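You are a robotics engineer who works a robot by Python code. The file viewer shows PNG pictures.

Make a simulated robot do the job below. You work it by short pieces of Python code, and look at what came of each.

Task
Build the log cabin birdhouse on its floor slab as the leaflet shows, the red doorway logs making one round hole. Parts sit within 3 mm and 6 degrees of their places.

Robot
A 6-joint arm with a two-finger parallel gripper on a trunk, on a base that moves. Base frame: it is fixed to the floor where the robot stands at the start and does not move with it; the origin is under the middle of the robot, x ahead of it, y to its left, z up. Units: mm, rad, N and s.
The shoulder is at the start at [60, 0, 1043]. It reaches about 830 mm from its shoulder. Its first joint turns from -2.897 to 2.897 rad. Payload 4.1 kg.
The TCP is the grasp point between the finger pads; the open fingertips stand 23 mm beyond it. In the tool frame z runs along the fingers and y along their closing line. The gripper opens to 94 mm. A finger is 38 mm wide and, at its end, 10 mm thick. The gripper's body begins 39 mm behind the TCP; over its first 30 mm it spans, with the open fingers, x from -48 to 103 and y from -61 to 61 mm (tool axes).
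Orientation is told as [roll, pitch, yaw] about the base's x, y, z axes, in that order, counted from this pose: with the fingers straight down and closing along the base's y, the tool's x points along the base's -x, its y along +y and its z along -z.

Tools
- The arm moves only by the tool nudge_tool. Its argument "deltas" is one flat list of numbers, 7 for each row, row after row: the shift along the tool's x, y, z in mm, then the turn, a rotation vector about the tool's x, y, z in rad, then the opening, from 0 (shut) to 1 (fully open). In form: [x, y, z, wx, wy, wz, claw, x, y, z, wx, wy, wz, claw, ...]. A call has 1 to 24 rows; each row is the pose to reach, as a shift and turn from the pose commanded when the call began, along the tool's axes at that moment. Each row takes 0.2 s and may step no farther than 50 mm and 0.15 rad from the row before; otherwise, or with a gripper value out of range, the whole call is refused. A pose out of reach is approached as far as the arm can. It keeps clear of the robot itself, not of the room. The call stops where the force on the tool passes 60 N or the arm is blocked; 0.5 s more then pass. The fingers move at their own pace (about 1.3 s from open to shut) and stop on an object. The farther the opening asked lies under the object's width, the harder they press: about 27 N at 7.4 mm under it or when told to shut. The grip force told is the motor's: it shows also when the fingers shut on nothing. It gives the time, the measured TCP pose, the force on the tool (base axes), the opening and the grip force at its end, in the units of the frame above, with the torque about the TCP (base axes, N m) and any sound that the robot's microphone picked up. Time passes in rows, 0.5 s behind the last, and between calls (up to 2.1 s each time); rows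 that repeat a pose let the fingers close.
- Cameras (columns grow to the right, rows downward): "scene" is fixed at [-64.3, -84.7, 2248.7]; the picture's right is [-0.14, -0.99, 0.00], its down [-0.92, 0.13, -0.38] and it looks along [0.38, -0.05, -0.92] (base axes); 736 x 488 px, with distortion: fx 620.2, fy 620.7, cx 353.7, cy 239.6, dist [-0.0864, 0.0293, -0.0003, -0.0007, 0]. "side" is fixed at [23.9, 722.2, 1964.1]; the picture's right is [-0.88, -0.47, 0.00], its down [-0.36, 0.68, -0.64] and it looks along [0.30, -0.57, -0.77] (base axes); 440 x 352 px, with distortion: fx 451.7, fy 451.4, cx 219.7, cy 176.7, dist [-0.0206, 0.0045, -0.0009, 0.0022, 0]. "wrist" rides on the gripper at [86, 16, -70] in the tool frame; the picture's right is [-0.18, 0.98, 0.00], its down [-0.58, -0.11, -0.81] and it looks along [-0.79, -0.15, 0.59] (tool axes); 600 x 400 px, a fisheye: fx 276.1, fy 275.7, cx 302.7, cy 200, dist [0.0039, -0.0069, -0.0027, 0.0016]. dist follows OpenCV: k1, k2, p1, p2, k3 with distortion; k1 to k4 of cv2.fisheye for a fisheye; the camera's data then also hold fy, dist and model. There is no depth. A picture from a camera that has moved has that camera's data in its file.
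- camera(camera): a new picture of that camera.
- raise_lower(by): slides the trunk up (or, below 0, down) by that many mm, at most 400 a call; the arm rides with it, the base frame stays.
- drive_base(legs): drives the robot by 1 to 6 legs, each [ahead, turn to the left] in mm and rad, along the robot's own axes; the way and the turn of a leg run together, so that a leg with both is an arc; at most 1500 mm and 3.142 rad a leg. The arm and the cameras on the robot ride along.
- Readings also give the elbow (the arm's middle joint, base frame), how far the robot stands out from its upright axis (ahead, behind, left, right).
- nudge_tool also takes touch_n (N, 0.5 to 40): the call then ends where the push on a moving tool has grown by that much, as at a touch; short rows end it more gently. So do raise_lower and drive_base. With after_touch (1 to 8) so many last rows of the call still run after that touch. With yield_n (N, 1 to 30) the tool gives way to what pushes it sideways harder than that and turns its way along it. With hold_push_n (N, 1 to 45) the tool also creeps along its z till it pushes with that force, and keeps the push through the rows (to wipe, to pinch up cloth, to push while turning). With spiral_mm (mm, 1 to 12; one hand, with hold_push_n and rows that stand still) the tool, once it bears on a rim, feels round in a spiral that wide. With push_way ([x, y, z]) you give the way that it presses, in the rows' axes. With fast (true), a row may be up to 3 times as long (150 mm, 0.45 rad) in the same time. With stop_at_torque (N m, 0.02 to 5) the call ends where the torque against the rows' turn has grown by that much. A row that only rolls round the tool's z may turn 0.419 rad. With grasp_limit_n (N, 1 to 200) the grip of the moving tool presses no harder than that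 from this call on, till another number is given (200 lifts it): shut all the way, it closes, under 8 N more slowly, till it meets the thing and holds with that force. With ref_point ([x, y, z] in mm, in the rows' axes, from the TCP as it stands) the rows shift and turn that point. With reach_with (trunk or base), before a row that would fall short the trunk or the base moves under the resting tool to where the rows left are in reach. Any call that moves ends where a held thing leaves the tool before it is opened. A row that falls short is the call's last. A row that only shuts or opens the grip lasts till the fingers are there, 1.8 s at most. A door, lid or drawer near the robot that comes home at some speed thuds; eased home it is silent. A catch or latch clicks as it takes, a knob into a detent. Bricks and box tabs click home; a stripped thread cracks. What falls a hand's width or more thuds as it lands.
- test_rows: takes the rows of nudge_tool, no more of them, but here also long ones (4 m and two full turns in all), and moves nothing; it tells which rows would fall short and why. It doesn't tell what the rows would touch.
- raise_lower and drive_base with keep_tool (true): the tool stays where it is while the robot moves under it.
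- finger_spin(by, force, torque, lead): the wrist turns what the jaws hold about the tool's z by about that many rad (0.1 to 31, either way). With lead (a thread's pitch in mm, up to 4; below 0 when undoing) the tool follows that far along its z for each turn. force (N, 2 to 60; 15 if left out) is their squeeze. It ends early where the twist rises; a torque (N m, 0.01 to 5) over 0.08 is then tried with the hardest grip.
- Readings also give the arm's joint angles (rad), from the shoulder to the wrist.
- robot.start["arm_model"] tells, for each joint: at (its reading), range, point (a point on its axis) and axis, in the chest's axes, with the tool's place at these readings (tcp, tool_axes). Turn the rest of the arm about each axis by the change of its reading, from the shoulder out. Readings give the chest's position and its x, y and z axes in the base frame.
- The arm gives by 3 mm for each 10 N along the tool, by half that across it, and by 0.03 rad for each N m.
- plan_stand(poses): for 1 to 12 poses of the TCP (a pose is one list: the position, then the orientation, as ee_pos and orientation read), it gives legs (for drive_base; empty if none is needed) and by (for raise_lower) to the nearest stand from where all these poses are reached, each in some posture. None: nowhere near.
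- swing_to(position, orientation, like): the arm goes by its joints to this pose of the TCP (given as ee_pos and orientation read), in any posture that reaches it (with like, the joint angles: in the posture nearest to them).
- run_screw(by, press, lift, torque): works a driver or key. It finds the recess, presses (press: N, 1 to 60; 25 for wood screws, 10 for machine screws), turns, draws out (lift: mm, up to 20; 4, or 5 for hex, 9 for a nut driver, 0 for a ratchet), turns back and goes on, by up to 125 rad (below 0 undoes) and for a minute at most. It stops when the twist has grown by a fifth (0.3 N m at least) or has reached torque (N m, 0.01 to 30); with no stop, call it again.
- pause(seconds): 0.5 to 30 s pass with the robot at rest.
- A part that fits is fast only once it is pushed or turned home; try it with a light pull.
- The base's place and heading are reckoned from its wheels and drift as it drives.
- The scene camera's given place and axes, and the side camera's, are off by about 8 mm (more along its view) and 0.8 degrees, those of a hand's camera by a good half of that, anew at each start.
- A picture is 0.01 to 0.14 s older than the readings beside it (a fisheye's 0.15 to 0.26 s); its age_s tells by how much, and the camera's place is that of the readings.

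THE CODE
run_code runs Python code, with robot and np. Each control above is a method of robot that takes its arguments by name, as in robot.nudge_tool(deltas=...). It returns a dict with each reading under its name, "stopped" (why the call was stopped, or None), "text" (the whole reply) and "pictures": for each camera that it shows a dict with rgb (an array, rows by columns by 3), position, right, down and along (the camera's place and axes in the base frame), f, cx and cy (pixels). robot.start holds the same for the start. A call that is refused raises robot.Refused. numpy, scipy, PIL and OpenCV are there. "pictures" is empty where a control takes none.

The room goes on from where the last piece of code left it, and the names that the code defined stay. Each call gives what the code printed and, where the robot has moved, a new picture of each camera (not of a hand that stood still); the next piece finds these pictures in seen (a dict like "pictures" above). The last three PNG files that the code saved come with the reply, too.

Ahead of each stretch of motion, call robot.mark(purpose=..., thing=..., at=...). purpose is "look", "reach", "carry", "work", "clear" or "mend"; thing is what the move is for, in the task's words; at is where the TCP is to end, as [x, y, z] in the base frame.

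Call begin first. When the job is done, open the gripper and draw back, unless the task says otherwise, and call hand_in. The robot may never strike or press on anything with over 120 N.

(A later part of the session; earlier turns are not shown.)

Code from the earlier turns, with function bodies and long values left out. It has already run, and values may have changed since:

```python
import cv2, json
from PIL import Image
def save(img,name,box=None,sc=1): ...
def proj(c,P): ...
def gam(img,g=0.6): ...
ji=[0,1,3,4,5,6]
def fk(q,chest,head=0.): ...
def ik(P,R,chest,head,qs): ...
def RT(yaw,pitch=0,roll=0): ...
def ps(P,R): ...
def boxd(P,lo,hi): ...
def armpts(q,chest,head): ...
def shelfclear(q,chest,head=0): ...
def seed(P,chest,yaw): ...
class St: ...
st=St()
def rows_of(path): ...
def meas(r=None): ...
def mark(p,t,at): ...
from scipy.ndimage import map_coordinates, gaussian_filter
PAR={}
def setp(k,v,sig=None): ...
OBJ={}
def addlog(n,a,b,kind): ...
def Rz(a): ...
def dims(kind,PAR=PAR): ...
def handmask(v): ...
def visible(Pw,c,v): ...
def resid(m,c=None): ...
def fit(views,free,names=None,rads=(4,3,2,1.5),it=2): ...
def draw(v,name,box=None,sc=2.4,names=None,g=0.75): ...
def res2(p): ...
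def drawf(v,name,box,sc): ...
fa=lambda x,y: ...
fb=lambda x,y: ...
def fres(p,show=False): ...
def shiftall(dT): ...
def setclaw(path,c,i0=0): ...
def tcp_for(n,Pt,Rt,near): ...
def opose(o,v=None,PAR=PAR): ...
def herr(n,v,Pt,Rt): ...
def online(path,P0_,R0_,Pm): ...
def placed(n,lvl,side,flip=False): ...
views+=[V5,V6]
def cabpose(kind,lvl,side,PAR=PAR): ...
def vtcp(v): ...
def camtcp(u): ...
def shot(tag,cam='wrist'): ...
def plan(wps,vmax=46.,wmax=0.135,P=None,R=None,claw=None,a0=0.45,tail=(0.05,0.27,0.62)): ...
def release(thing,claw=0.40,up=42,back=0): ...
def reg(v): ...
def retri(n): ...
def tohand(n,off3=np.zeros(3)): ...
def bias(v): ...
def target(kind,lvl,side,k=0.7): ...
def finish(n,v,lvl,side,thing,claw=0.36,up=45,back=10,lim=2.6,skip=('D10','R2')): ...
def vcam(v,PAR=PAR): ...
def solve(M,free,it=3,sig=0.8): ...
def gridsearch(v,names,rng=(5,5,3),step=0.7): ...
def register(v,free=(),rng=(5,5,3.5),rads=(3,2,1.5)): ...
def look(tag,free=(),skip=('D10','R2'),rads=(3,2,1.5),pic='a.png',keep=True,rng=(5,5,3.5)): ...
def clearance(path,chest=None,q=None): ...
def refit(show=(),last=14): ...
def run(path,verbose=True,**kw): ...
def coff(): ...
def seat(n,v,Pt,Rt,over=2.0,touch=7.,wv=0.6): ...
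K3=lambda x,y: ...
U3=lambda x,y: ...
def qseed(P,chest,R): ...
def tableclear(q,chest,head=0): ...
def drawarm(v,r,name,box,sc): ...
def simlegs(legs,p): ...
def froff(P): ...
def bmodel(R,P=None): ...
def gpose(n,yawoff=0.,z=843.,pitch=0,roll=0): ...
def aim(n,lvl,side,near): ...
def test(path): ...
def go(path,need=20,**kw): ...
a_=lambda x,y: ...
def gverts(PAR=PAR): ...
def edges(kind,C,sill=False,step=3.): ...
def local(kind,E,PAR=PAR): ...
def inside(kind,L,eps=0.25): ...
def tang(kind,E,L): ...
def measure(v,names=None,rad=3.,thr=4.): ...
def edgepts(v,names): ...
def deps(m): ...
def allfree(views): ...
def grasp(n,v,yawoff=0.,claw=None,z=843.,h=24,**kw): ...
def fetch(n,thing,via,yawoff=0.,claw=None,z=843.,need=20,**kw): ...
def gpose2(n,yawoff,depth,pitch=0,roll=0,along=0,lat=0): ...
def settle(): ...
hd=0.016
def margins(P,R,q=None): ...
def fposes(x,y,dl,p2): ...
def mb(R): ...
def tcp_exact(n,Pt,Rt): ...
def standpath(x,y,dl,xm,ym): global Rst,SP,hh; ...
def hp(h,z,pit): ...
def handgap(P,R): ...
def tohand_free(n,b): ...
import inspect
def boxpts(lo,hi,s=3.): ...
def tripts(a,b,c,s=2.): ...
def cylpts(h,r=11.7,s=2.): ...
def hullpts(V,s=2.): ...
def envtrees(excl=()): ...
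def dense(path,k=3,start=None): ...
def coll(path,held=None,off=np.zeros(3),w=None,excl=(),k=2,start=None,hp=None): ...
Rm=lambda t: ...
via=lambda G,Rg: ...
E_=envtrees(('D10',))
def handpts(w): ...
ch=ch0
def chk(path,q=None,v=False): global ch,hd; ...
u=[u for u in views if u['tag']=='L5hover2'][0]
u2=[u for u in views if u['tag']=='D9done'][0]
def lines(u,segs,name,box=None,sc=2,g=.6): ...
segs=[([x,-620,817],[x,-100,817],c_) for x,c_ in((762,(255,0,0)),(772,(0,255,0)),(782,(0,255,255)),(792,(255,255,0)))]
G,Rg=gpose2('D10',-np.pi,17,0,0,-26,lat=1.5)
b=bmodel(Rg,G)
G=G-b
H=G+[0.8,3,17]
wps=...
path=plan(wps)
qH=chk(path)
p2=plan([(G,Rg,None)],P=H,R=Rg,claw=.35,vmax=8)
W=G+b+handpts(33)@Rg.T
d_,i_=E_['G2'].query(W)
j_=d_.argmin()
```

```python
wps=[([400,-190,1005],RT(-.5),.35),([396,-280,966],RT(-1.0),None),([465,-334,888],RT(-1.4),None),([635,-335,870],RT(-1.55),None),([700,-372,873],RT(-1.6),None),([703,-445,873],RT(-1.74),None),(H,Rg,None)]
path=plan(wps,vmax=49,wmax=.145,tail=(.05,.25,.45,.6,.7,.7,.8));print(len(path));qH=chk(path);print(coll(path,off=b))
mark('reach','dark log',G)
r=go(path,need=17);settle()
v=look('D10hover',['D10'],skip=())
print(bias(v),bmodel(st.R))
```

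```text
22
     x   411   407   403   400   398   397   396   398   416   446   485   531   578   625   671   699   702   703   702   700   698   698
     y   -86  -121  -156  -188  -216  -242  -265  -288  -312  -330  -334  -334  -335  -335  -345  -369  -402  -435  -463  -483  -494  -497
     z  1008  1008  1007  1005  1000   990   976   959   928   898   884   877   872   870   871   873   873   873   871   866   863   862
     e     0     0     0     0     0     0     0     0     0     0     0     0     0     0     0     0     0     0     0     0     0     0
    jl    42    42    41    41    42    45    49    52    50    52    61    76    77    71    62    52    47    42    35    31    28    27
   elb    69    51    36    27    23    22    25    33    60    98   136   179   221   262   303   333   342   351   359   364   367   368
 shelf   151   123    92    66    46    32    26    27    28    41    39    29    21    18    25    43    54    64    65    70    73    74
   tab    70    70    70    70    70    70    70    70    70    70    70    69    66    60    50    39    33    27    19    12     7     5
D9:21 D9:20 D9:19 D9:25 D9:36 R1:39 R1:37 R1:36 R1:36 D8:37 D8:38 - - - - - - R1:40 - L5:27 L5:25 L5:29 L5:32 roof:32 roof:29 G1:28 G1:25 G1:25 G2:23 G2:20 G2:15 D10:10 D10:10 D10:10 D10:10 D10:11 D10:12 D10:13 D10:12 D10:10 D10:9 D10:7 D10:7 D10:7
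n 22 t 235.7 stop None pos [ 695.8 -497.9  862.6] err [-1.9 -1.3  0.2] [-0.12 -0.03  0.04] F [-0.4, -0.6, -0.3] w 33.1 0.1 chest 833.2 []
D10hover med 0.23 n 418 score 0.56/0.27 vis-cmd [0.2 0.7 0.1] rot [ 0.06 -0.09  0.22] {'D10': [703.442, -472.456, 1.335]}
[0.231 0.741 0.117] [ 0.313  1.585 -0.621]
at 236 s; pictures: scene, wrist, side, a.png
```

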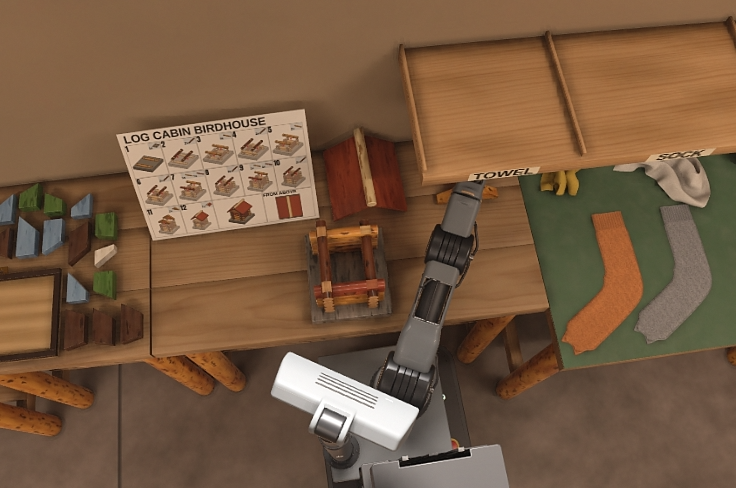

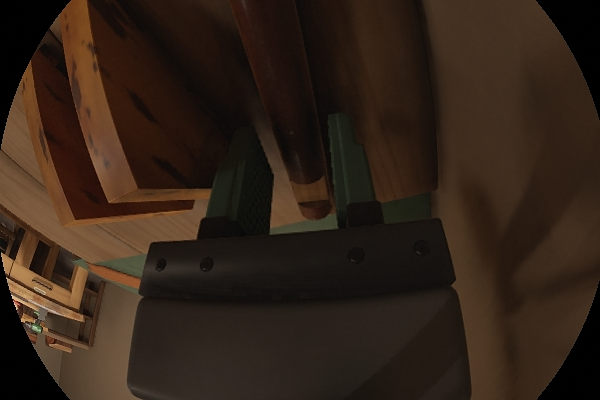

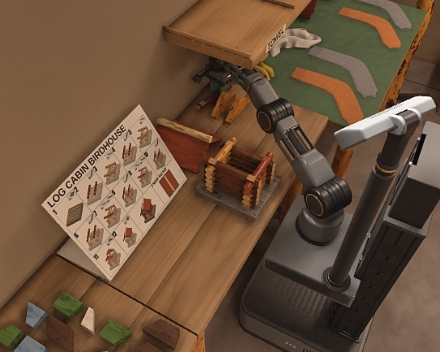

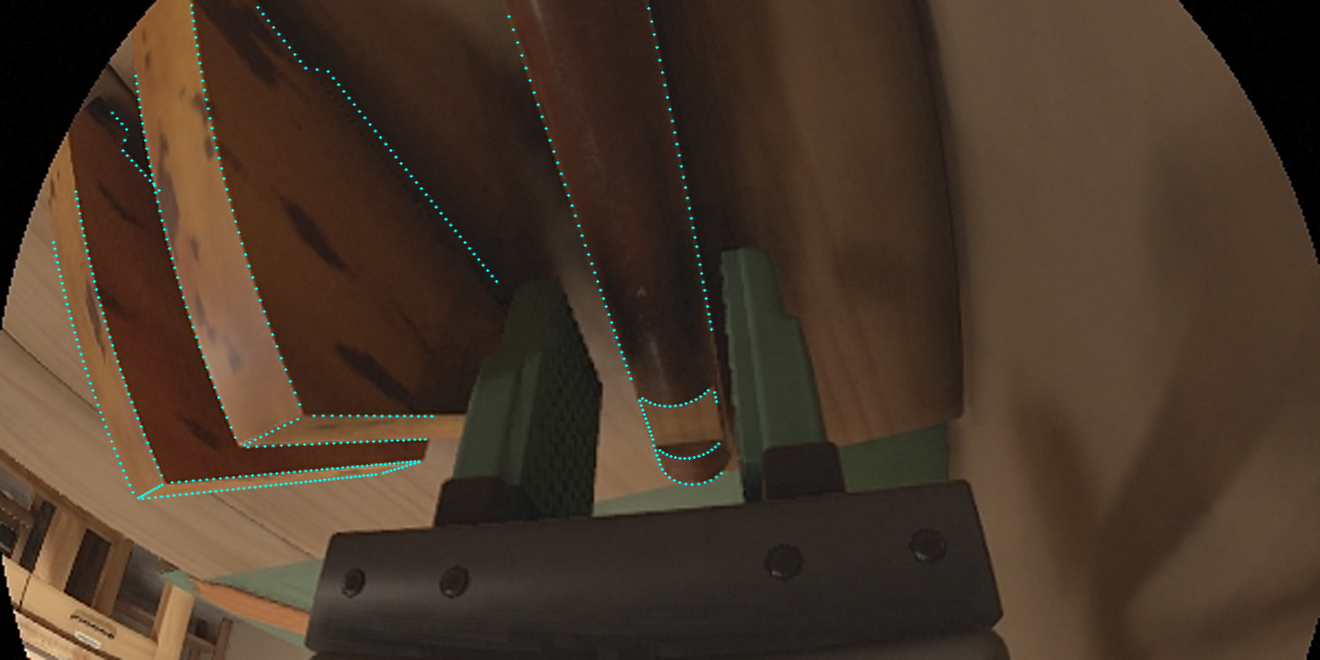

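```python
G,Rg=gpose2('D10',-np.pi,16.5,0,0,-26,lat=.5);b=bias(v)*[1,1,1];G=G-b
path=plan([(G,Rg,None)],vmax=14,tail=(.15,.55));print(coll(path,off=b,excl=('D10',)))
r=go(path+[(G,Rg,0.0)],need=10);hk=tohand('D10',b)
v=look('D10grasp',[hk],skip=())
```

```text
G2:10 G2:10 G2:10 G2:9 G2:8 table:6 table:6 table:5
n 5 t 237.7 stop None pos [ 695.5 -499.3  847. ] err [-2.1 -0.7  2.2] [-0.21  0.11 -0.13] F [1.6, 0.2, 0.4] w 21.9 27.2 chest 833.1 []
D10grasp med 0.24 n 327 score 0.61/0.32 vis-cmd [0.9 0.5 1. ] rot [ 0.03 -0.04 -0.15] {'h_D10_84': [27.487, 0.025, 16.153, -0.0, 0.001, 0.001]}
at 238 s; pictures: scene, wrist, side, a.png
```

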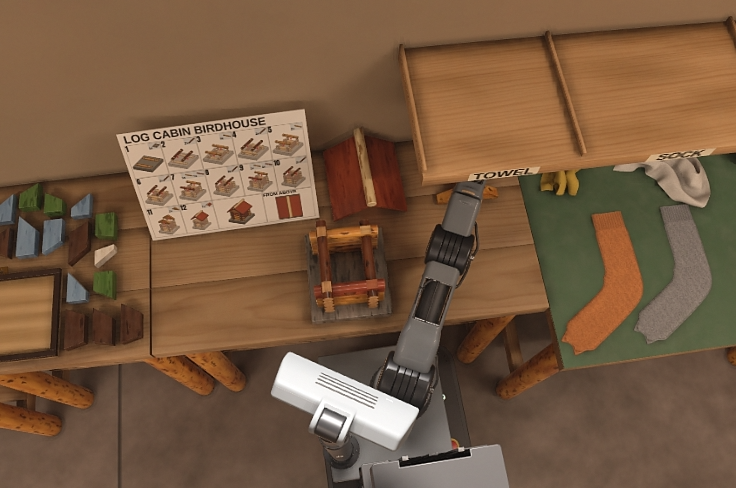

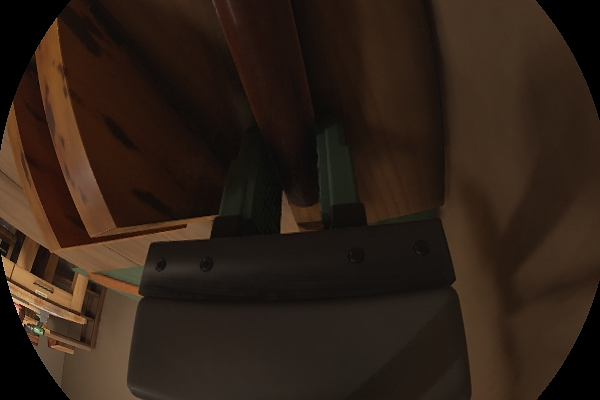

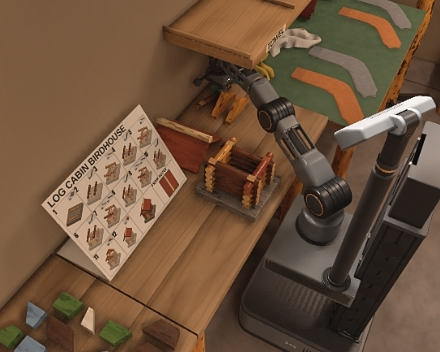

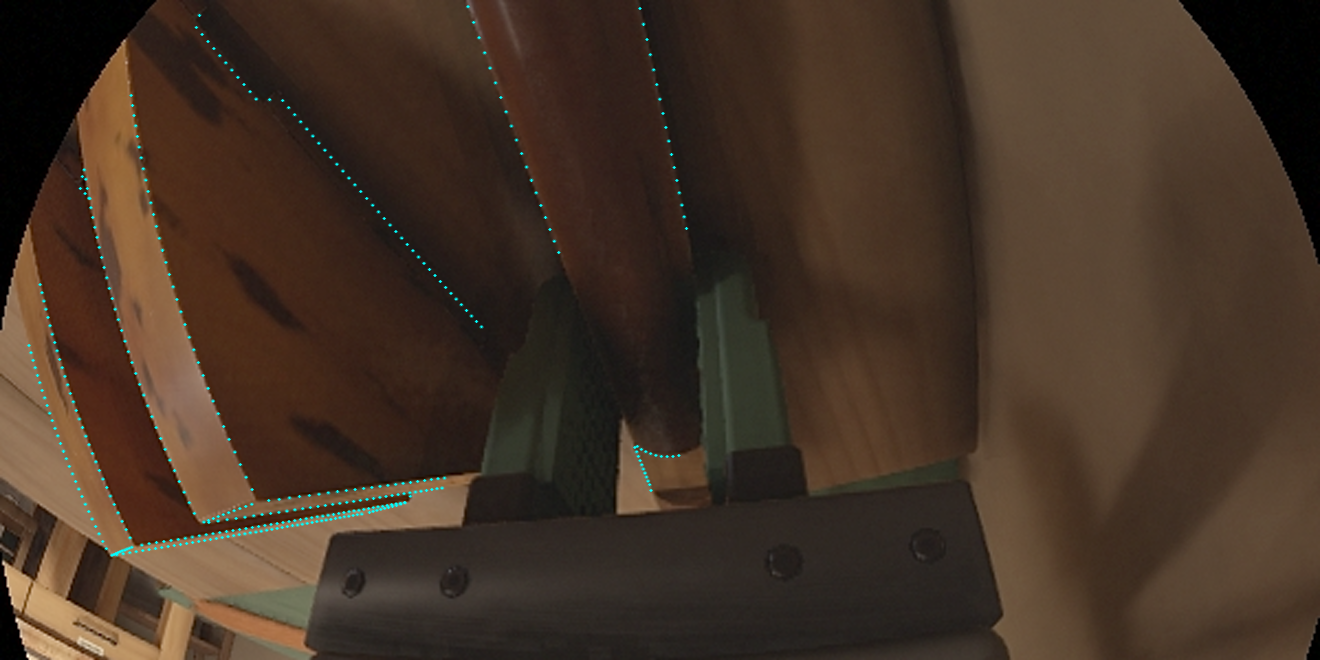

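```python
T,R,Pt,Rt=aim('D10',9,-1,RT(0));print(T,Pt)
wps=[(st.P+[1,8,17],st.R,None),([700,-445,872],RT(-1.6),None),([699,-405,876],RT(-1.08),None),([694,-372,876],RT(-.58),None),([668,-342,873],RT(-.18),None),([480,-332,888],RT(-.05),None),([400,-300,960],R,None),([402,-240,1000],R,None),([436,-180,1003],R,None),(T+[0,0,17],R,None)]
path=plan(wps,vmax=49,wmax=.148);print(len(path));chk(path);print(coll(path,'D10',off=np.array([0,0,0.])))
```

```text
[ 445.321 -168.256  970.925] [ 412.207 -170.027  954.304]
24
     x   699   700   700   700   699   699   698   697   695   692   684   671   629   581   533   485   442   409   400   402   422   439   444   445
     y  -489  -458  -437  -424  -415  -405  -396  -386  -377  -366  -353  -343  -339  -337  -335  -333  -325  -312  -284  -242  -199  -175  -169  -168
     z   863   870   873   875   876   876   876   876   876   876   874   873   874   877   881   887   907   940   976  1000  1003  1000   990   988
     e     0     0     0     0     0     0     0     0     0     0     0     0     0     0     0     0     0     0     0     0     0     0     0     0
    jl    31    39    43    44    46    47    49    50    52    54    56    61    69    75    77    62    53    51    50    43    43    45    48    49
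   elb   364   354   348   345   343   340   337   334   331   326   316   303   265   222   179   135    90    52    34    28    46    65    71    71
 shelf    74    66    63    60    56    52    49    45    42    37    30    25    16    18    25    36    33    26    21    28    45    61    65    66
   tab    11    24    28    31    33    34    36    38    40    42    45    50    59    66    69    70    70    70    70    70    70    70    70    70
G2:12/table:9 G2:16/table:18 G2:16/table:22 G2:16/table:25 G2:18/table:27 G2:18/table:28 G2:18/G2:27 G2:17/G2:25 G2:16/G2:24 G2:15/roof:23 G2:14/roof:22 G2:14/roof:21 G2:13/roof:20 G2:14/roof:20 G2:14/roof:20 G2:14/roof:20 G2:15/wall:20 G2:16/wall:18 G2:17/wall:18 G2:18/wall:18 G2:19/wall:21 G2:20/wall:24 G2:21/roof:26 G2:22/table:28 G2:21/G2:28 G2:23/G2:29 G1:26/G2:28 G1:26/G2:30 G1:28/G1:33 G1:40/G1:34 -/G1:38 -/- -/- -/- -/- -/- -/- -/- -/- -/- -/R1:27 D8:38/L5:21 L5:33/L5:19 L5:28/L5:18 L5:22/L5:13 L5:16/R1:8 L5:15/R1:7 L5:14/R1:6
at 238 s; pictures: none, as the robot has not moved
```

```python
wps=[(st.P+[1,7,17],st.R,None),([700,-445,872],RT(-1.6),None),([699,-405,876],RT(-1.08),None),([694,-370,875],RT(-.58),None),([668,-340,868],RT(-.18),None),([560,-335,871],RT(-.1),None),([475,-332,888],RT(-.05),None),([398,-300,958],R,None),([401,-240,1000],R,None),([436,-180,1003],R,None),(T+[0,0,17],R,None)]
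path=plan(wps,vmax=49.5,wmax=.149);print(len(path));chk(path);print(coll(path,'D10',k=1))
mark('carry','dark log',T)
r=go(path,need=18)
v=look('D10over',[hk],skip=())
print(herr('D10',v,Pt,Rt), bias(v), bmodel(st.R))
```

```text
24
     x   699   700   700   700   699   699   698   697   695   692   684   671   627   579   530   483   440   406   398   401   422   439   444   445
     y  -490  -458  -436  -424  -415  -405  -395  -385  -375  -363  -350  -341  -337  -336  -334  -333  -326  -312  -284  -242  -199  -176  -169  -168
     z   863   870   873   875   876   876   876   876   875   874   871   868   869   870   874   885   907   939   975  1000  1003  1000   990   988
     e     0     0     0     0     0     0     0     0     0     0     0     0     0     0     0     0     0     0     0     0     0     0     0     0
    jl    31    39    43    44    46    47    49    50    52    54    59    63    71    77    75    61    52    50    50    43    43    45    48    49
   elb   364   354   348   345   343   340   337   334   330   325   316   303   264   222   178   134    90    50    32    27    46    65    71    71
 shelf    74    66    63    60    56    52    49    45    41    37    31    26    19    21    30    38    34    28    23    29    45    60    65    66
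   tab    10    24    28    31    33    34    36    38    40    42    46    50    59    66    69    70    70    70    70    70    70    70    70    70
G2:16/table:18 G2:16/table:26 G2:18/table:28 G2:17/G2:25 G2:15/G2:23 G2:14/roof:21 G2:14/roof:19 G2:14/roof:19 G2:16/wall:18 G2:18/wall:18 G2:19/roof:20 G2:19/table:23 G2:19/table:24 G1:21/table:25 table:34/table:29 -/- -/- -/- -/- -/- D8:38/L5:21 L5:28/L5:18 L5:16/R1:8 L5:14/R1:6
n 24 t 242.8 stop None pos [ 445.2 -167.1  987.9] err [-0.1  1.2 -0. ] [-0.05 -0.11 -0.16] F [0.9, 0.3, -1.0] w 21.9 26.9 chest 833.2 []
D10over med 0.24 n 759 score 0.47/0.27 vis-cmd [-7.  -2.6  1.7] rot [-0.06  0.01  0.09] {'h_D10_84': [26.512, 0.001, 16.883, -0.0, -0.001, 0.001]}
(array([  0.367,   0.238, -18.374]), array([0.001, 0.001, 0.004]), array([ 411.839, -170.265,  972.678])) [-6.991 -2.565  1.661] [-5.449 -2.097 -0.263]
at 243 s; pictures: scene, wrist, side, a.png
```

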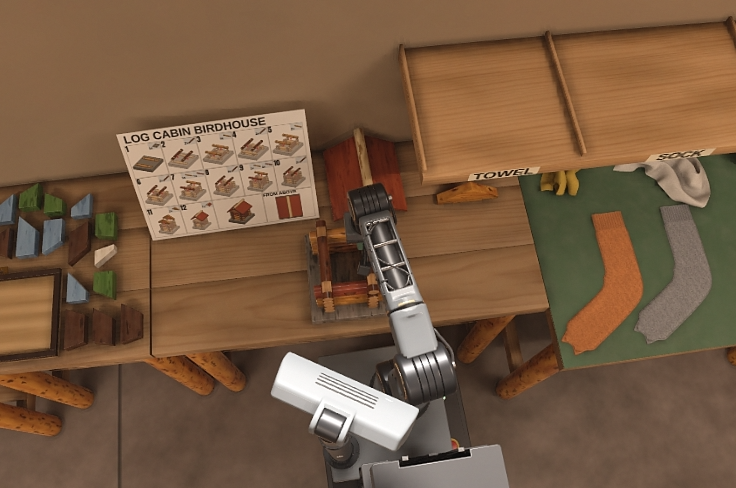

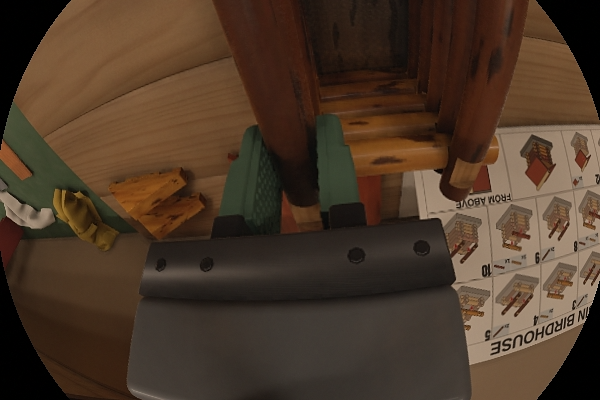

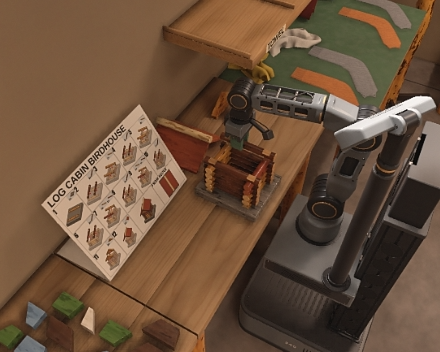

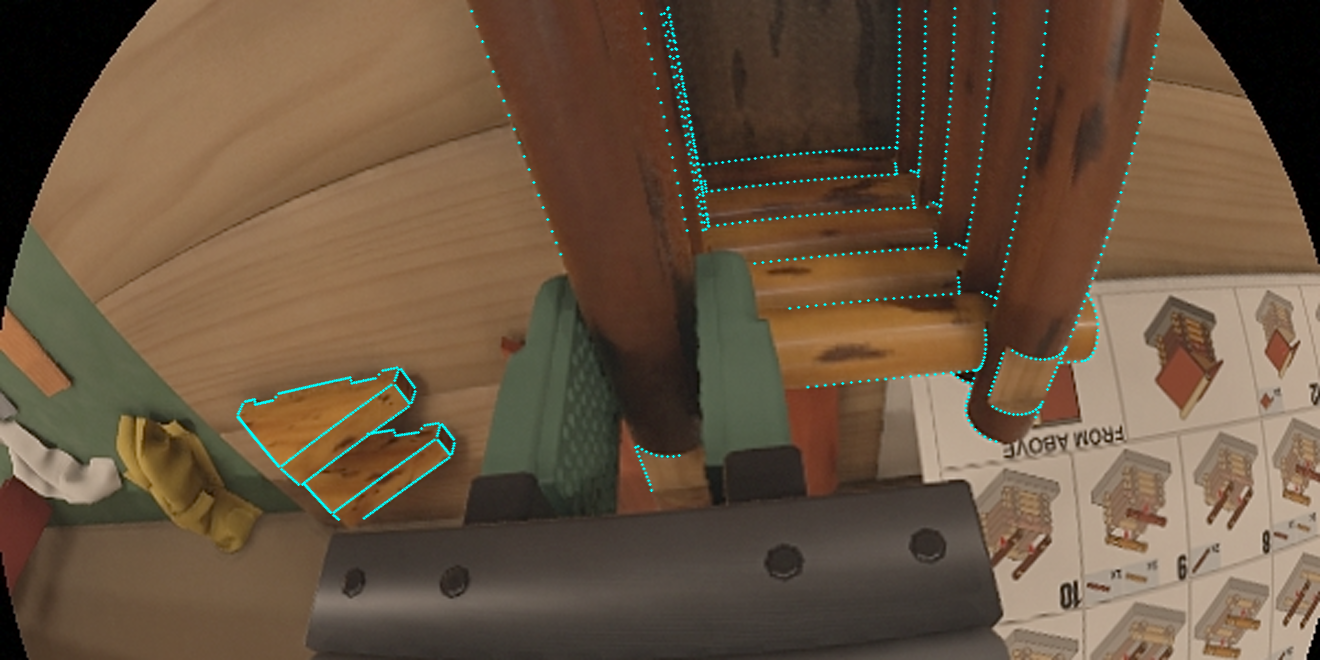

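```python
PAR[hk][0]=26.25;PAR[hk][2]=17.05
v=finish('D10',v,9,-1,'dark log',claw=0.40,up=40,back=14,skip=())
```

```text
n 7 t 244.6 stop None pos [ 444.5 -168.5  970.3] err [-0.3 -0.3  1.7] [-0.09 -0.23 -0.34] F [-1.7, -2.1, 5.9] w 21.9 26.9 chest 833.3 []
shift [ -0.6   0.1 -17.4] rot [0.05 0.06 0.18] z above seat -0.3 tq [0.04, 0.03, 0.03]
D10seat med 0.28 n 671 score 0.43/0.26 vis-cmd [-5.7 -1.7  2.5] rot [ 0.08 -0.02 -0.09] {}
seat err [-0.6 -0.8  0.3] [-0.11  0.05  0.25]
n 5 t 246.7 stop None pos [ 429.1 -167.1 1009.5] err [-1.7  0.8  0.9] [-0.1  -0.29 -0.4 ] F [0.7, -0.5, -0.2] w 38.3 0.1 chest 833.2 []
D10done med 0.29 n 852 score 0.45/0.28 vis-cmd [-5.1 -2.2 -0.9] rot [ 0.11 -0.14 -0.07] {'c_D10': [0.085, 1.093, -0.12, 0.005, -0.0, 0.001]}
at 247 s; pictures: scene, wrist, side, a.png
```

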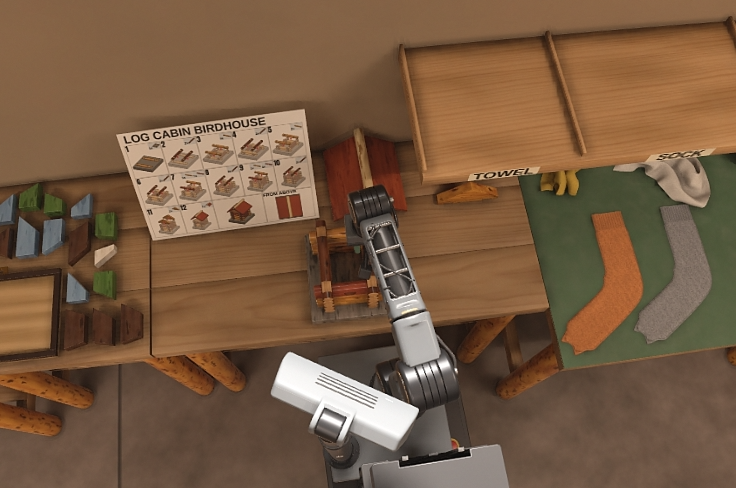

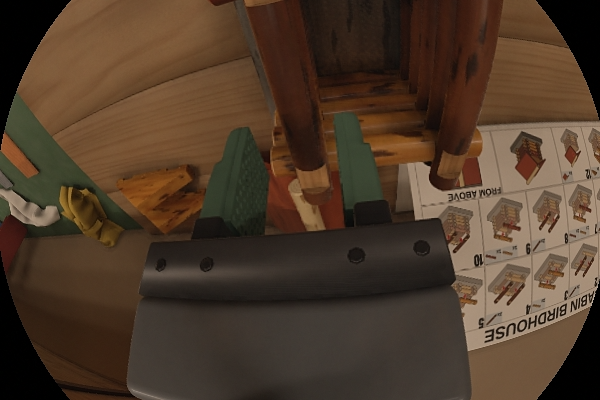

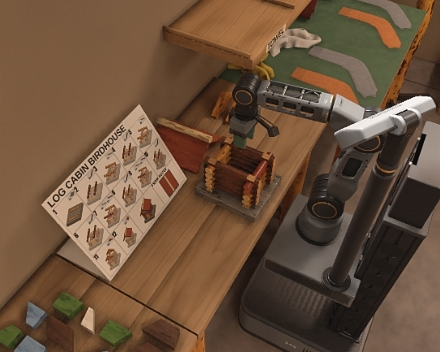

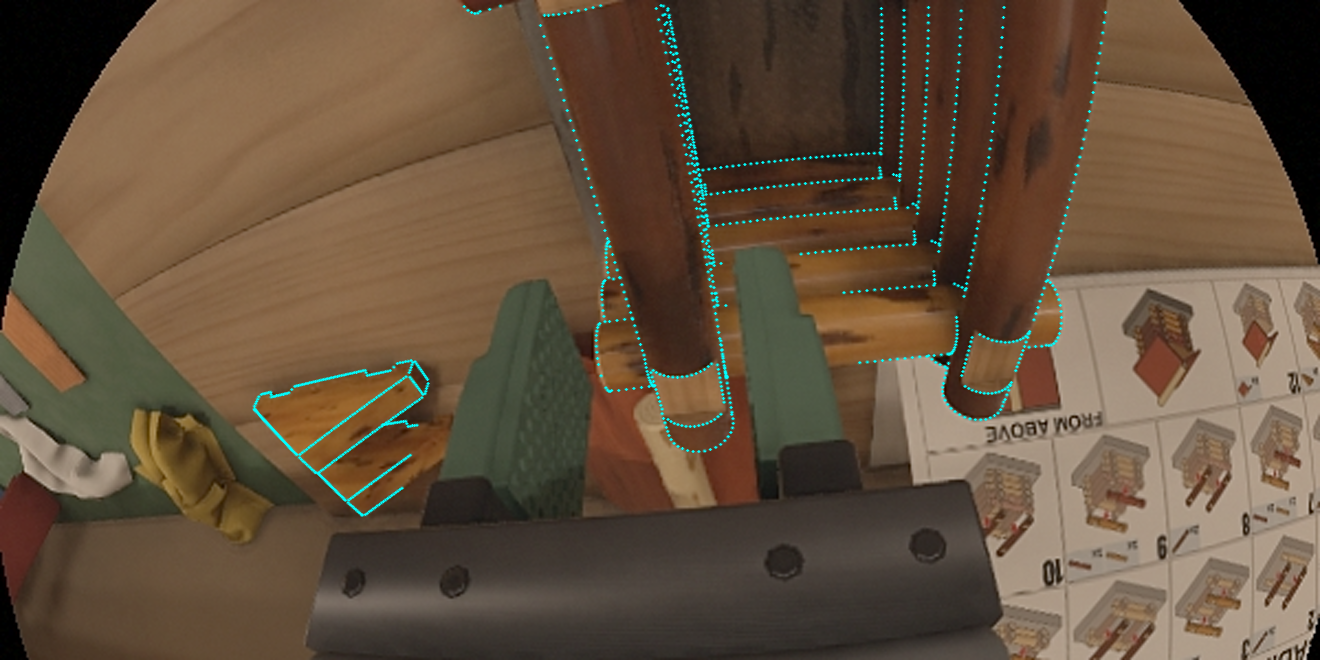

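```python
refit(('G1','G2','gshape','slab','fr','mount','c_D9','c_D10','c_R1','c_L5'))
G,Rg=gpose('G1',-np.pi,860);b=bmodel(Rg,G);b[2]=0;print(G,b);G=G-b
H=G+[0,42,1]
wps=[([402,-235,1003],RT(-.45),.46),([397,-290,962],RT(-.9),None),([465,-332,888],RT(-1.35),None),([560,-332,868],Rg,None),([586,-365,863],Rg,None),(H,Rg,None)]
path=plan(wps,tail=(.05,.25,.45,.6,.7));print(len(path));qH=chk(path);print(coll(path,off=b))
u=[u for u in views if u['tag']=='D9hover'][0]
save(gam(u['rgb'][125:245,345:600])[::-1,::-1].copy(),'a.png',sc=5)
```

```text
G1 [ 586.039 -448.914    1.567] [0.774 0.74  0.002]
G2 [ 646.15  -449.407    1.569] [0.804 0.774 0.003]
gshape [ 11.196  77.984   1.693  56.503 -11.778] [0.034 0.153 0.126 0.122 0.133]
slab [ 413.259 -120.57   846.962   -0.018] [0.613 0.62  0.709 0.001]
fr [-2.178 -3.815 -0.618  0.     0.001  0.006] [0.714 0.706 0.61  0.001 0.001 0.001]
mount [ 3.552  0.573 -0.118  0.     0.003  0.001] [0.683 0.483 0.29  0.003 0.002 0.002]
c_D9 [-0.687  0.371  0.01  -0.004 -0.     0.003] [0.199 0.157 0.241 0.01  0.002 0.001]
c_D10 [ 0.075  0.912 -0.074  0.006 -0.001  0.001] [0.272 0.198 0.343 0.017 0.003 0.002]
c_R1 [ 0.75   0.666  0.088  0.001 -0.001 -0.   ] [0.199 0.146 0.235 0.011 0.002 0.001]
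c_L5 [ 0.462  0.613  0.078  0.002 -0.001  0.002] [0.151 0.148 0.2   0.007 0.001 0.001]
[ 586.039 -448.914  860.   ] [-0.695  0.743  0.   ]
18
     x   425   415   407   402   400   398   397   400   416   441   470   513   557   580   586   587   587   587
     y  -178  -197  -217  -236  -253  -269  -284  -299  -315  -328  -332  -332  -332  -349  -374  -394  -405  -408
     z  1008  1007  1006  1003   996   983   968   951   927   903   886   876   869   864   862   861   861   861
     e     0     0     0     0     0     0     0     0     0     0     0     0     0     0     0     0     0     0
    jl    42    41    41    42    44    47    52    51    50    52    56    69    80    78    77    76    76    76
   elb    53    41    31    27    27    28    31    39    61    91   122   162   202   226   237   241   244   244
 shelf    62    50    39    31    25    23    25    27    29    37    43    35    27    24    25    27    28    28
   tab    70    70    70    70    70    70    70    70    70    70    70    70    68    66    64    63    63    62
D10:25 D10:22 D10:19 D10:19 D10:18 D10:19 D10:22 D10:28 D10:33 D10:39 - - - - - - D10:38 D10:34 D10:34 L5:36 L5:25 L5:26 L5:29 L5:31 roof:27 roof:25 G1:18 G1:11 G1:7 G1:10 G1:10 G1:10 G1:10 G1:10 G1:10 G1:10
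at 247 s; pictures: a.png
```

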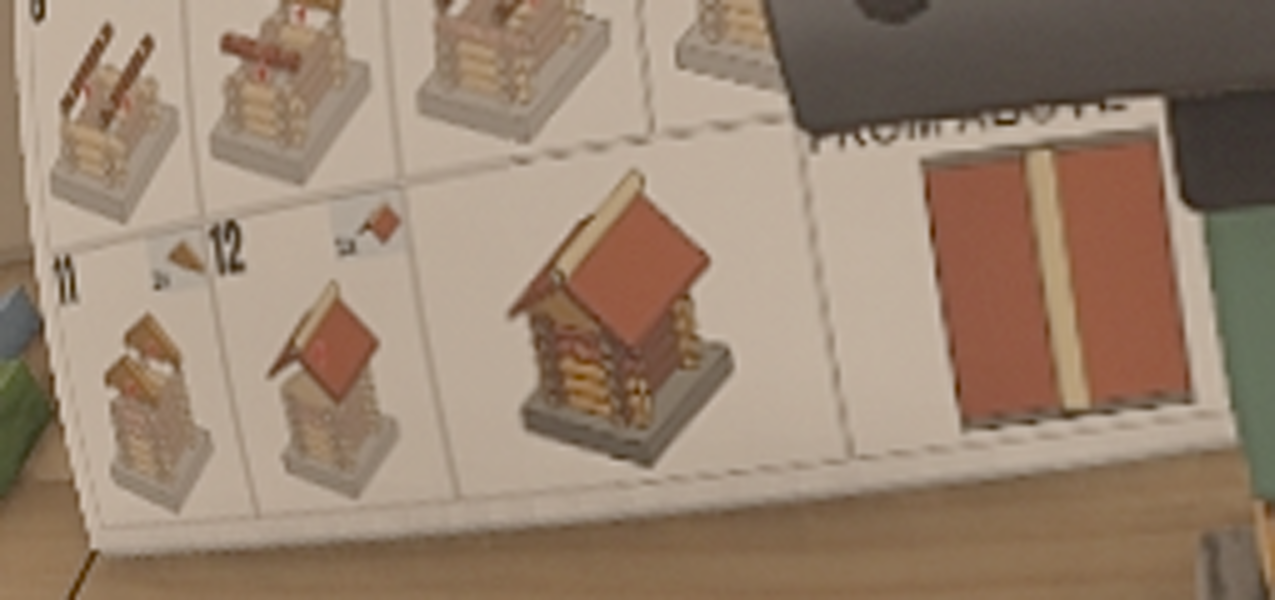

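```python
wps=[([402,-235,1003],RT(-.45),.46),([396,-290,962],RT(-.9),None),([465,-330,888],RT(-1.35),None),([562,-326,871],Rg,None),([587,-355,868],Rg,None),(H,Rg,None)]
path=plan(wps,tail=(.05,.25,.45,.55,.6,.8));print(len(path));print(coll(path,off=b))
mark('reach','gable',G)
r=go(path);settle()
v=look('G1hover',['G1'],skip=())
print(bias(v),bmodel(st.R))
```

```text
18
D10:25 D10:22 D10:19 D10:19 D10:18 D10:20 D10:23 D10:29 D10:34 - - - - - - - D10:34 D10:33 D10:34 L5:27 L5:22 L5:25 L5:27 roof:27 roof:25 roof:24 G1:21 G1:17 G1:11 G1:10 G1:10 G1:10 G1:10 G1:10 G1:10 G1:10
n 18 t 250.7 stop None pos [ 584.5 -407.8  861.8] err [-2.2 -0.1  0.8] [ 0.06 -0.06 -0.18] F [-0.1, 0.1, -0.1] w 43.1 0.0 chest 833.2 []
G1hover med 0.24 n 242 score 0.54/0.24 vis-cmd [-1.5  0.9  0.2] rot [ 0.26 -0.15  0.14] {'G1': [586.015, -449.525, 1.567]}
[-1.487  0.851  0.234] [-1.023  0.972 -0.32 ]
at 251 s; pictures: scene, wrist, side, a.png
```

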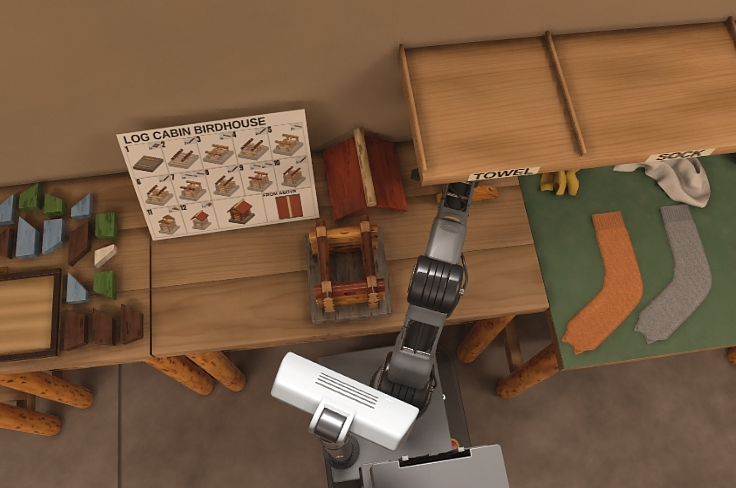

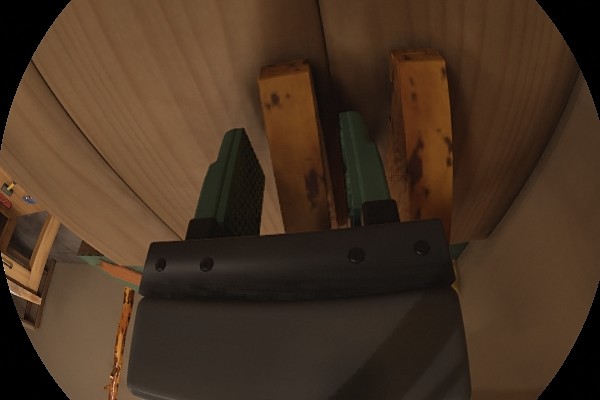

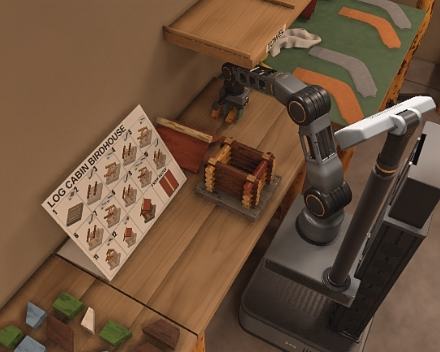

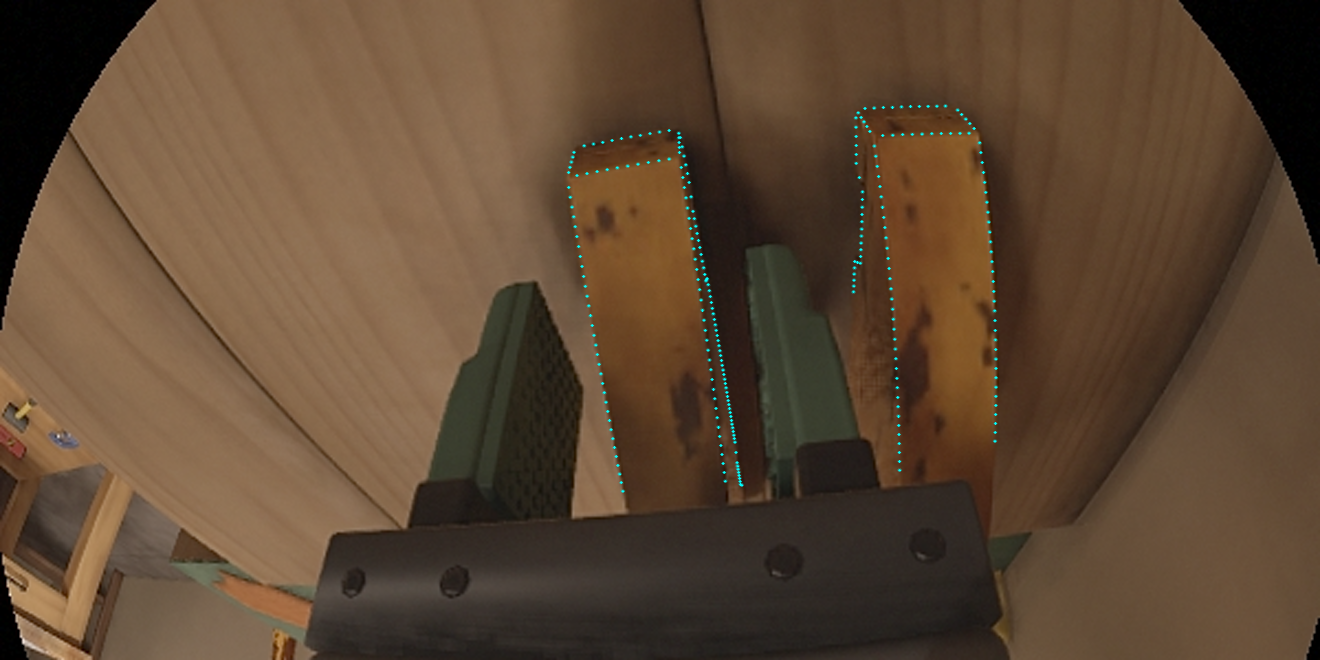

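```python
G,Rg=gpose('G1',-np.pi,860.5);b=bias(v);G=G-b
path=plan([(G,Rg,None)],vmax=30,tail=(.15,.55))
r=go(path+[(G,Rg,0.0)],need=10);hk=tohand('G1',b);print(PAR[hk])
v=look('G1grasp',[hk],skip=())
```

```text
n 5 t 253.6 stop None pos [ 586.3 -451.2  862.3] err [-1.2 -0.8  2. ] [ 0.06 -0.06 -0.2 ] F [0.6, 0.0, -0.5] w 22.5 26.8 chest 833.2 []
[ 0.     0.    31.955  0.     0.     0.   ]
G1grasp med 0.26 n 196 score 0.51/0.19 vis-cmd [-1.6  0.2  1.3] rot [ 0.18 -0.19  0.2 ] {'h_G1_89': [-0.128, -0.131, 32.666, -0.003, -0.0, -0.002]}
at 254 s; pictures: scene, wrist, side, a.png
```

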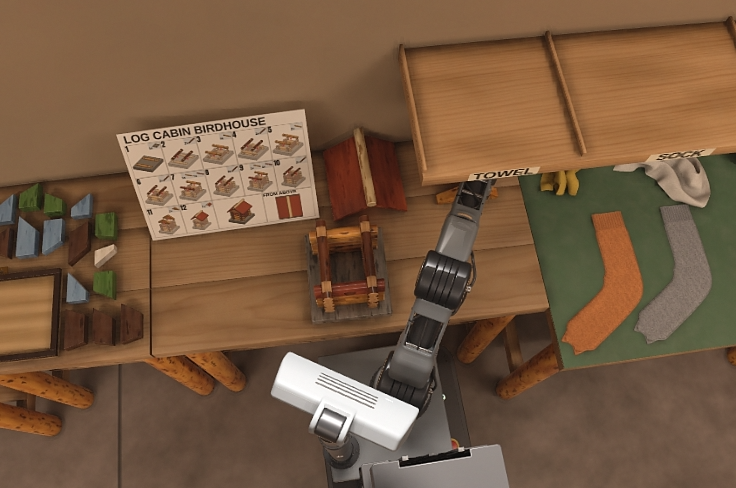

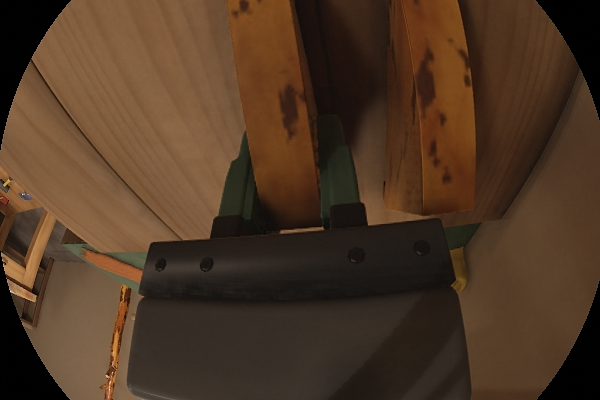

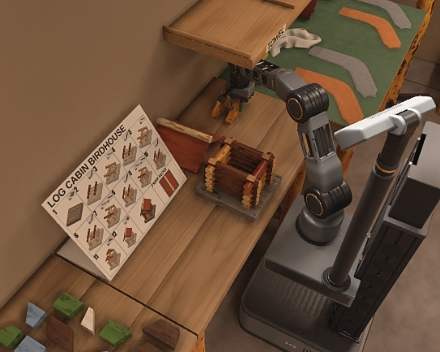

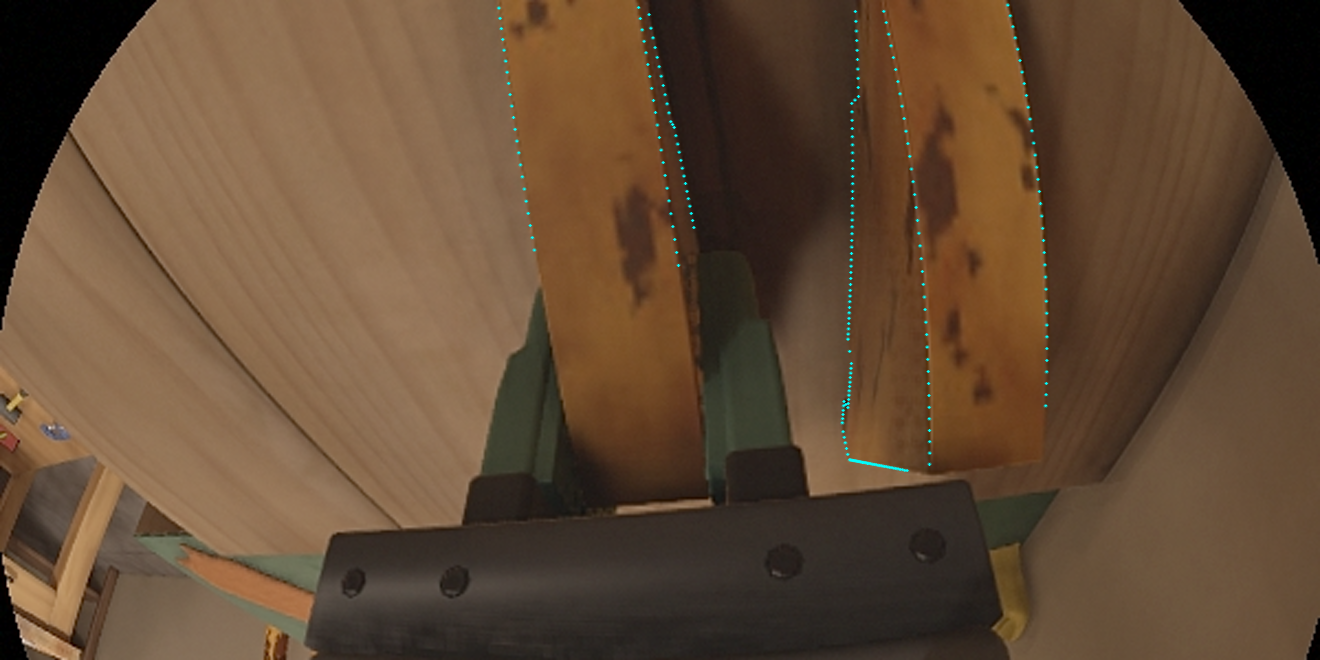

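```python
def apexres(v,n,ys=(-9,-6,-3,0,3,6,9)):
    P,R=opose(v['objs'][n],v);c=vcam(v);gz=PAR['gshape'][3];o=[]
    im=gaussian_filter(v['rgb'].astype(np.float32),(.5,.5,0))
    for y in ys:
        ss=np.arange(-2.5,2.51,.05);L=np.c_[ss,np.full_like(ss,y),np.full_like(ss,gz)]
        uv=proj(c,P+L@R.T);pr=np.stack([map_coordinates(im[...,k],[uv[:,1],uv[:,0]],order=3) for k in range(3)],-1)
        gr=np.linalg.norm(pr[8:]-pr[:-8],axis=1);o.append((round(ss[4:-4][gr.argmax()]*np.sign(R[:,0]@vtcp(v)[1][:,0]),2),int(gr.max())))
    return o
print(apexres(v,'G1'),apexres(v,'G2'))
def aseg(v,n):
    P,R=opose(v['objs'][n],v);gz=PAR['gshape'][3];return (P+R@[0,-11.2,gz],P+R@[0,11.2,gz],(0,255,255))
lines(v,[aseg(v,'G1'),aseg(v,'G2')],'a.png',(250,180,490,250),5)
T,R,Pt,Rt=aim('G1',10,1,RT(-1.57));print(T,Pt)
wps=[(st.P+[-6,1,14],st.R,None),([490,-425,888],st.R,None),([408,-385,935],st.R,None),([394,-305,1012],R,None),([402,-230,1034],R,None),([455,-140,1036],R,None),(T+[0,0,17],R,None)]
path=plan(wps);print(len(path));chk(path);print(coll(path,'G1'))
```

```text
[(np.float64(0.25), 7), (np.float64(-1.1), 11), (np.float64(2.0), 43), (np.float64(1.6), 46), (np.float64(1.95), 34), (np.float64(-0.45), 46), (np.float64(2.1), 46)] [(np.float64(-0.35), 5), (np.float64(-0.7), 5), (np.float64(-0.25), 6), (np.float64(-0.35), 11), (np.float64(0.3), 7), (np.float64(-2.3), 11), (np.float64(-0.5), 31)]
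[ 480.728 -121.305  998.866] [ 478.048 -121.208  966.063]
15
     x   577   538   495   455   419   403   396   394   397   405   425   452   471   479   481
     y  -449  -439  -427  -413  -396  -370  -340  -304  -262  -218  -178  -143  -127  -122  -121
     z   876   882   887   900   921   953   986  1012  1028  1034  1036  1036  1025  1017  1016
     e     0     0     0     0     0     0     0     0     0     0     0     0     0     0     0
    jl    70    74    76    68    60    59    48    39    34    33    34    34    38    40    41
   elb   244   210   173   136   101    74    55    40    32    35    57    90   110   117   118
 shelf    23    25    32    35    31    24    24    26    25    39    62    89    99   101   101
   tab    62    67    70    70    70    70    70    70    70    70    70    70    70    70    70
G2:23/table:7 G2:32/table:15 table:39/table:18 -/table:21 -/table:23 -/table:26 -/table:32 -/table:39 -/- -/- -/- -/- -/- -/- -/- -/- -/D10:30 -/D10:22 -/D10:21 -/D10:24 -/D10:25 -/D10:26 -/D10:26 -/D9:26 -/D9:21 -/D9:15 -/D9:11 D10:38/D9:7 D10:38/D9:7 D10:38/D9:6
at 254 s; pictures: a.png
```

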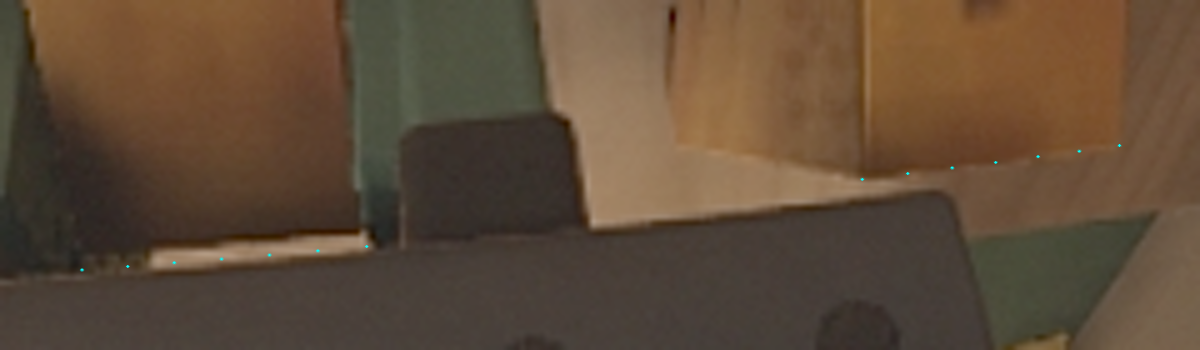

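```python
setp(hk,[0.75,-0.05,33.2,0,0,0],[.3,.3,.3,.003,.003,.003])
def target(kind,lvl,side,k=0.85):
    Pt,Rt=cabpose(kind,lvl,side);d=[];cs=[]
    for n,o in OBJ.items():
        if o['mode']=='cab' and o['lvl']==lvl-1:
            Pn,Rn=cabpose(o['kind'],o['lvl'],o['side']);Pa,Ra=opose(o);c=Rn.T@(Pt-Pn);c=np.array([c[0],0,0])
            d.append((Pa+Ra@c)-(Pn+Rn@c));cs.append((Pn-Pt)@Rt[:,0])
    dd=np.mean(d,0);dd[:2]*=k;a=k*((d[1]-d[0])@Rt[:,1])/(cs[1]-cs[0])
    return Pt+dd,Rz(a)@Rt
T,R,Pt,Rt=aim('G1',10,1,RT(-1.57));print(T,Pt,Rt[:,0])
wps=[(st.P+[-6,1,13],st.R,None),([490,-425,886],st.R,None),([406,-385,934],st.R,None),([393,-305,1012],R,None),([401,-230,1034],R,None),([455,-140,1036],R,None),(T+[0,0,17],R,None)]
path=plan(wps)
mark('carry','gable',T)
r=go(path);settle()
v=look('G1over',[hk],skip=())
print(herr('G1',v,Pt,Rt), bias(v), bmodel(st.R),apexres(v,'G1'))
```

```text
[ 480.507 -122.053  999.4  ] [ 478.004 -121.089  966.063] [0.012 1.    0.   ]
n 15 t 256.9 stop None pos [ 480.5 -120.4 1016.2] err [-0.   1.7 -0.2] [-0.15 -0.13 -0.3 ] F [0.3, -0.3, -0.9] w 22.5 27.1 chest 833.2 []
G1over med 0.26 n 861 score 0.53/0.34 vis-cmd [-2.7  1.2 -0.8] rot [ 0.08 -0.2   0.09] {'h_G1_89': [0.825, -0.184, 33.152, -0.003, 0.0, -0.001]}
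(array([  0.234,  -1.104, -16.417]), array([-0.001,  0.007,  0.004]), array([ 477.77 , -119.985,  982.48 ])) [-2.706  1.211 -0.768] [-2.426  0.32  -0.163] [(np.float64(-1.65), 9), (np.float64(-1.4), 25), (np.float64(0.15), 44), (np.float64(-0.15), 50), (np.float64(0.2), 40), (np.float64(-2.25), 39), (np.float64(0.3), 43)]
at 257 s; pictures: scene, wrist, side, a.png
```

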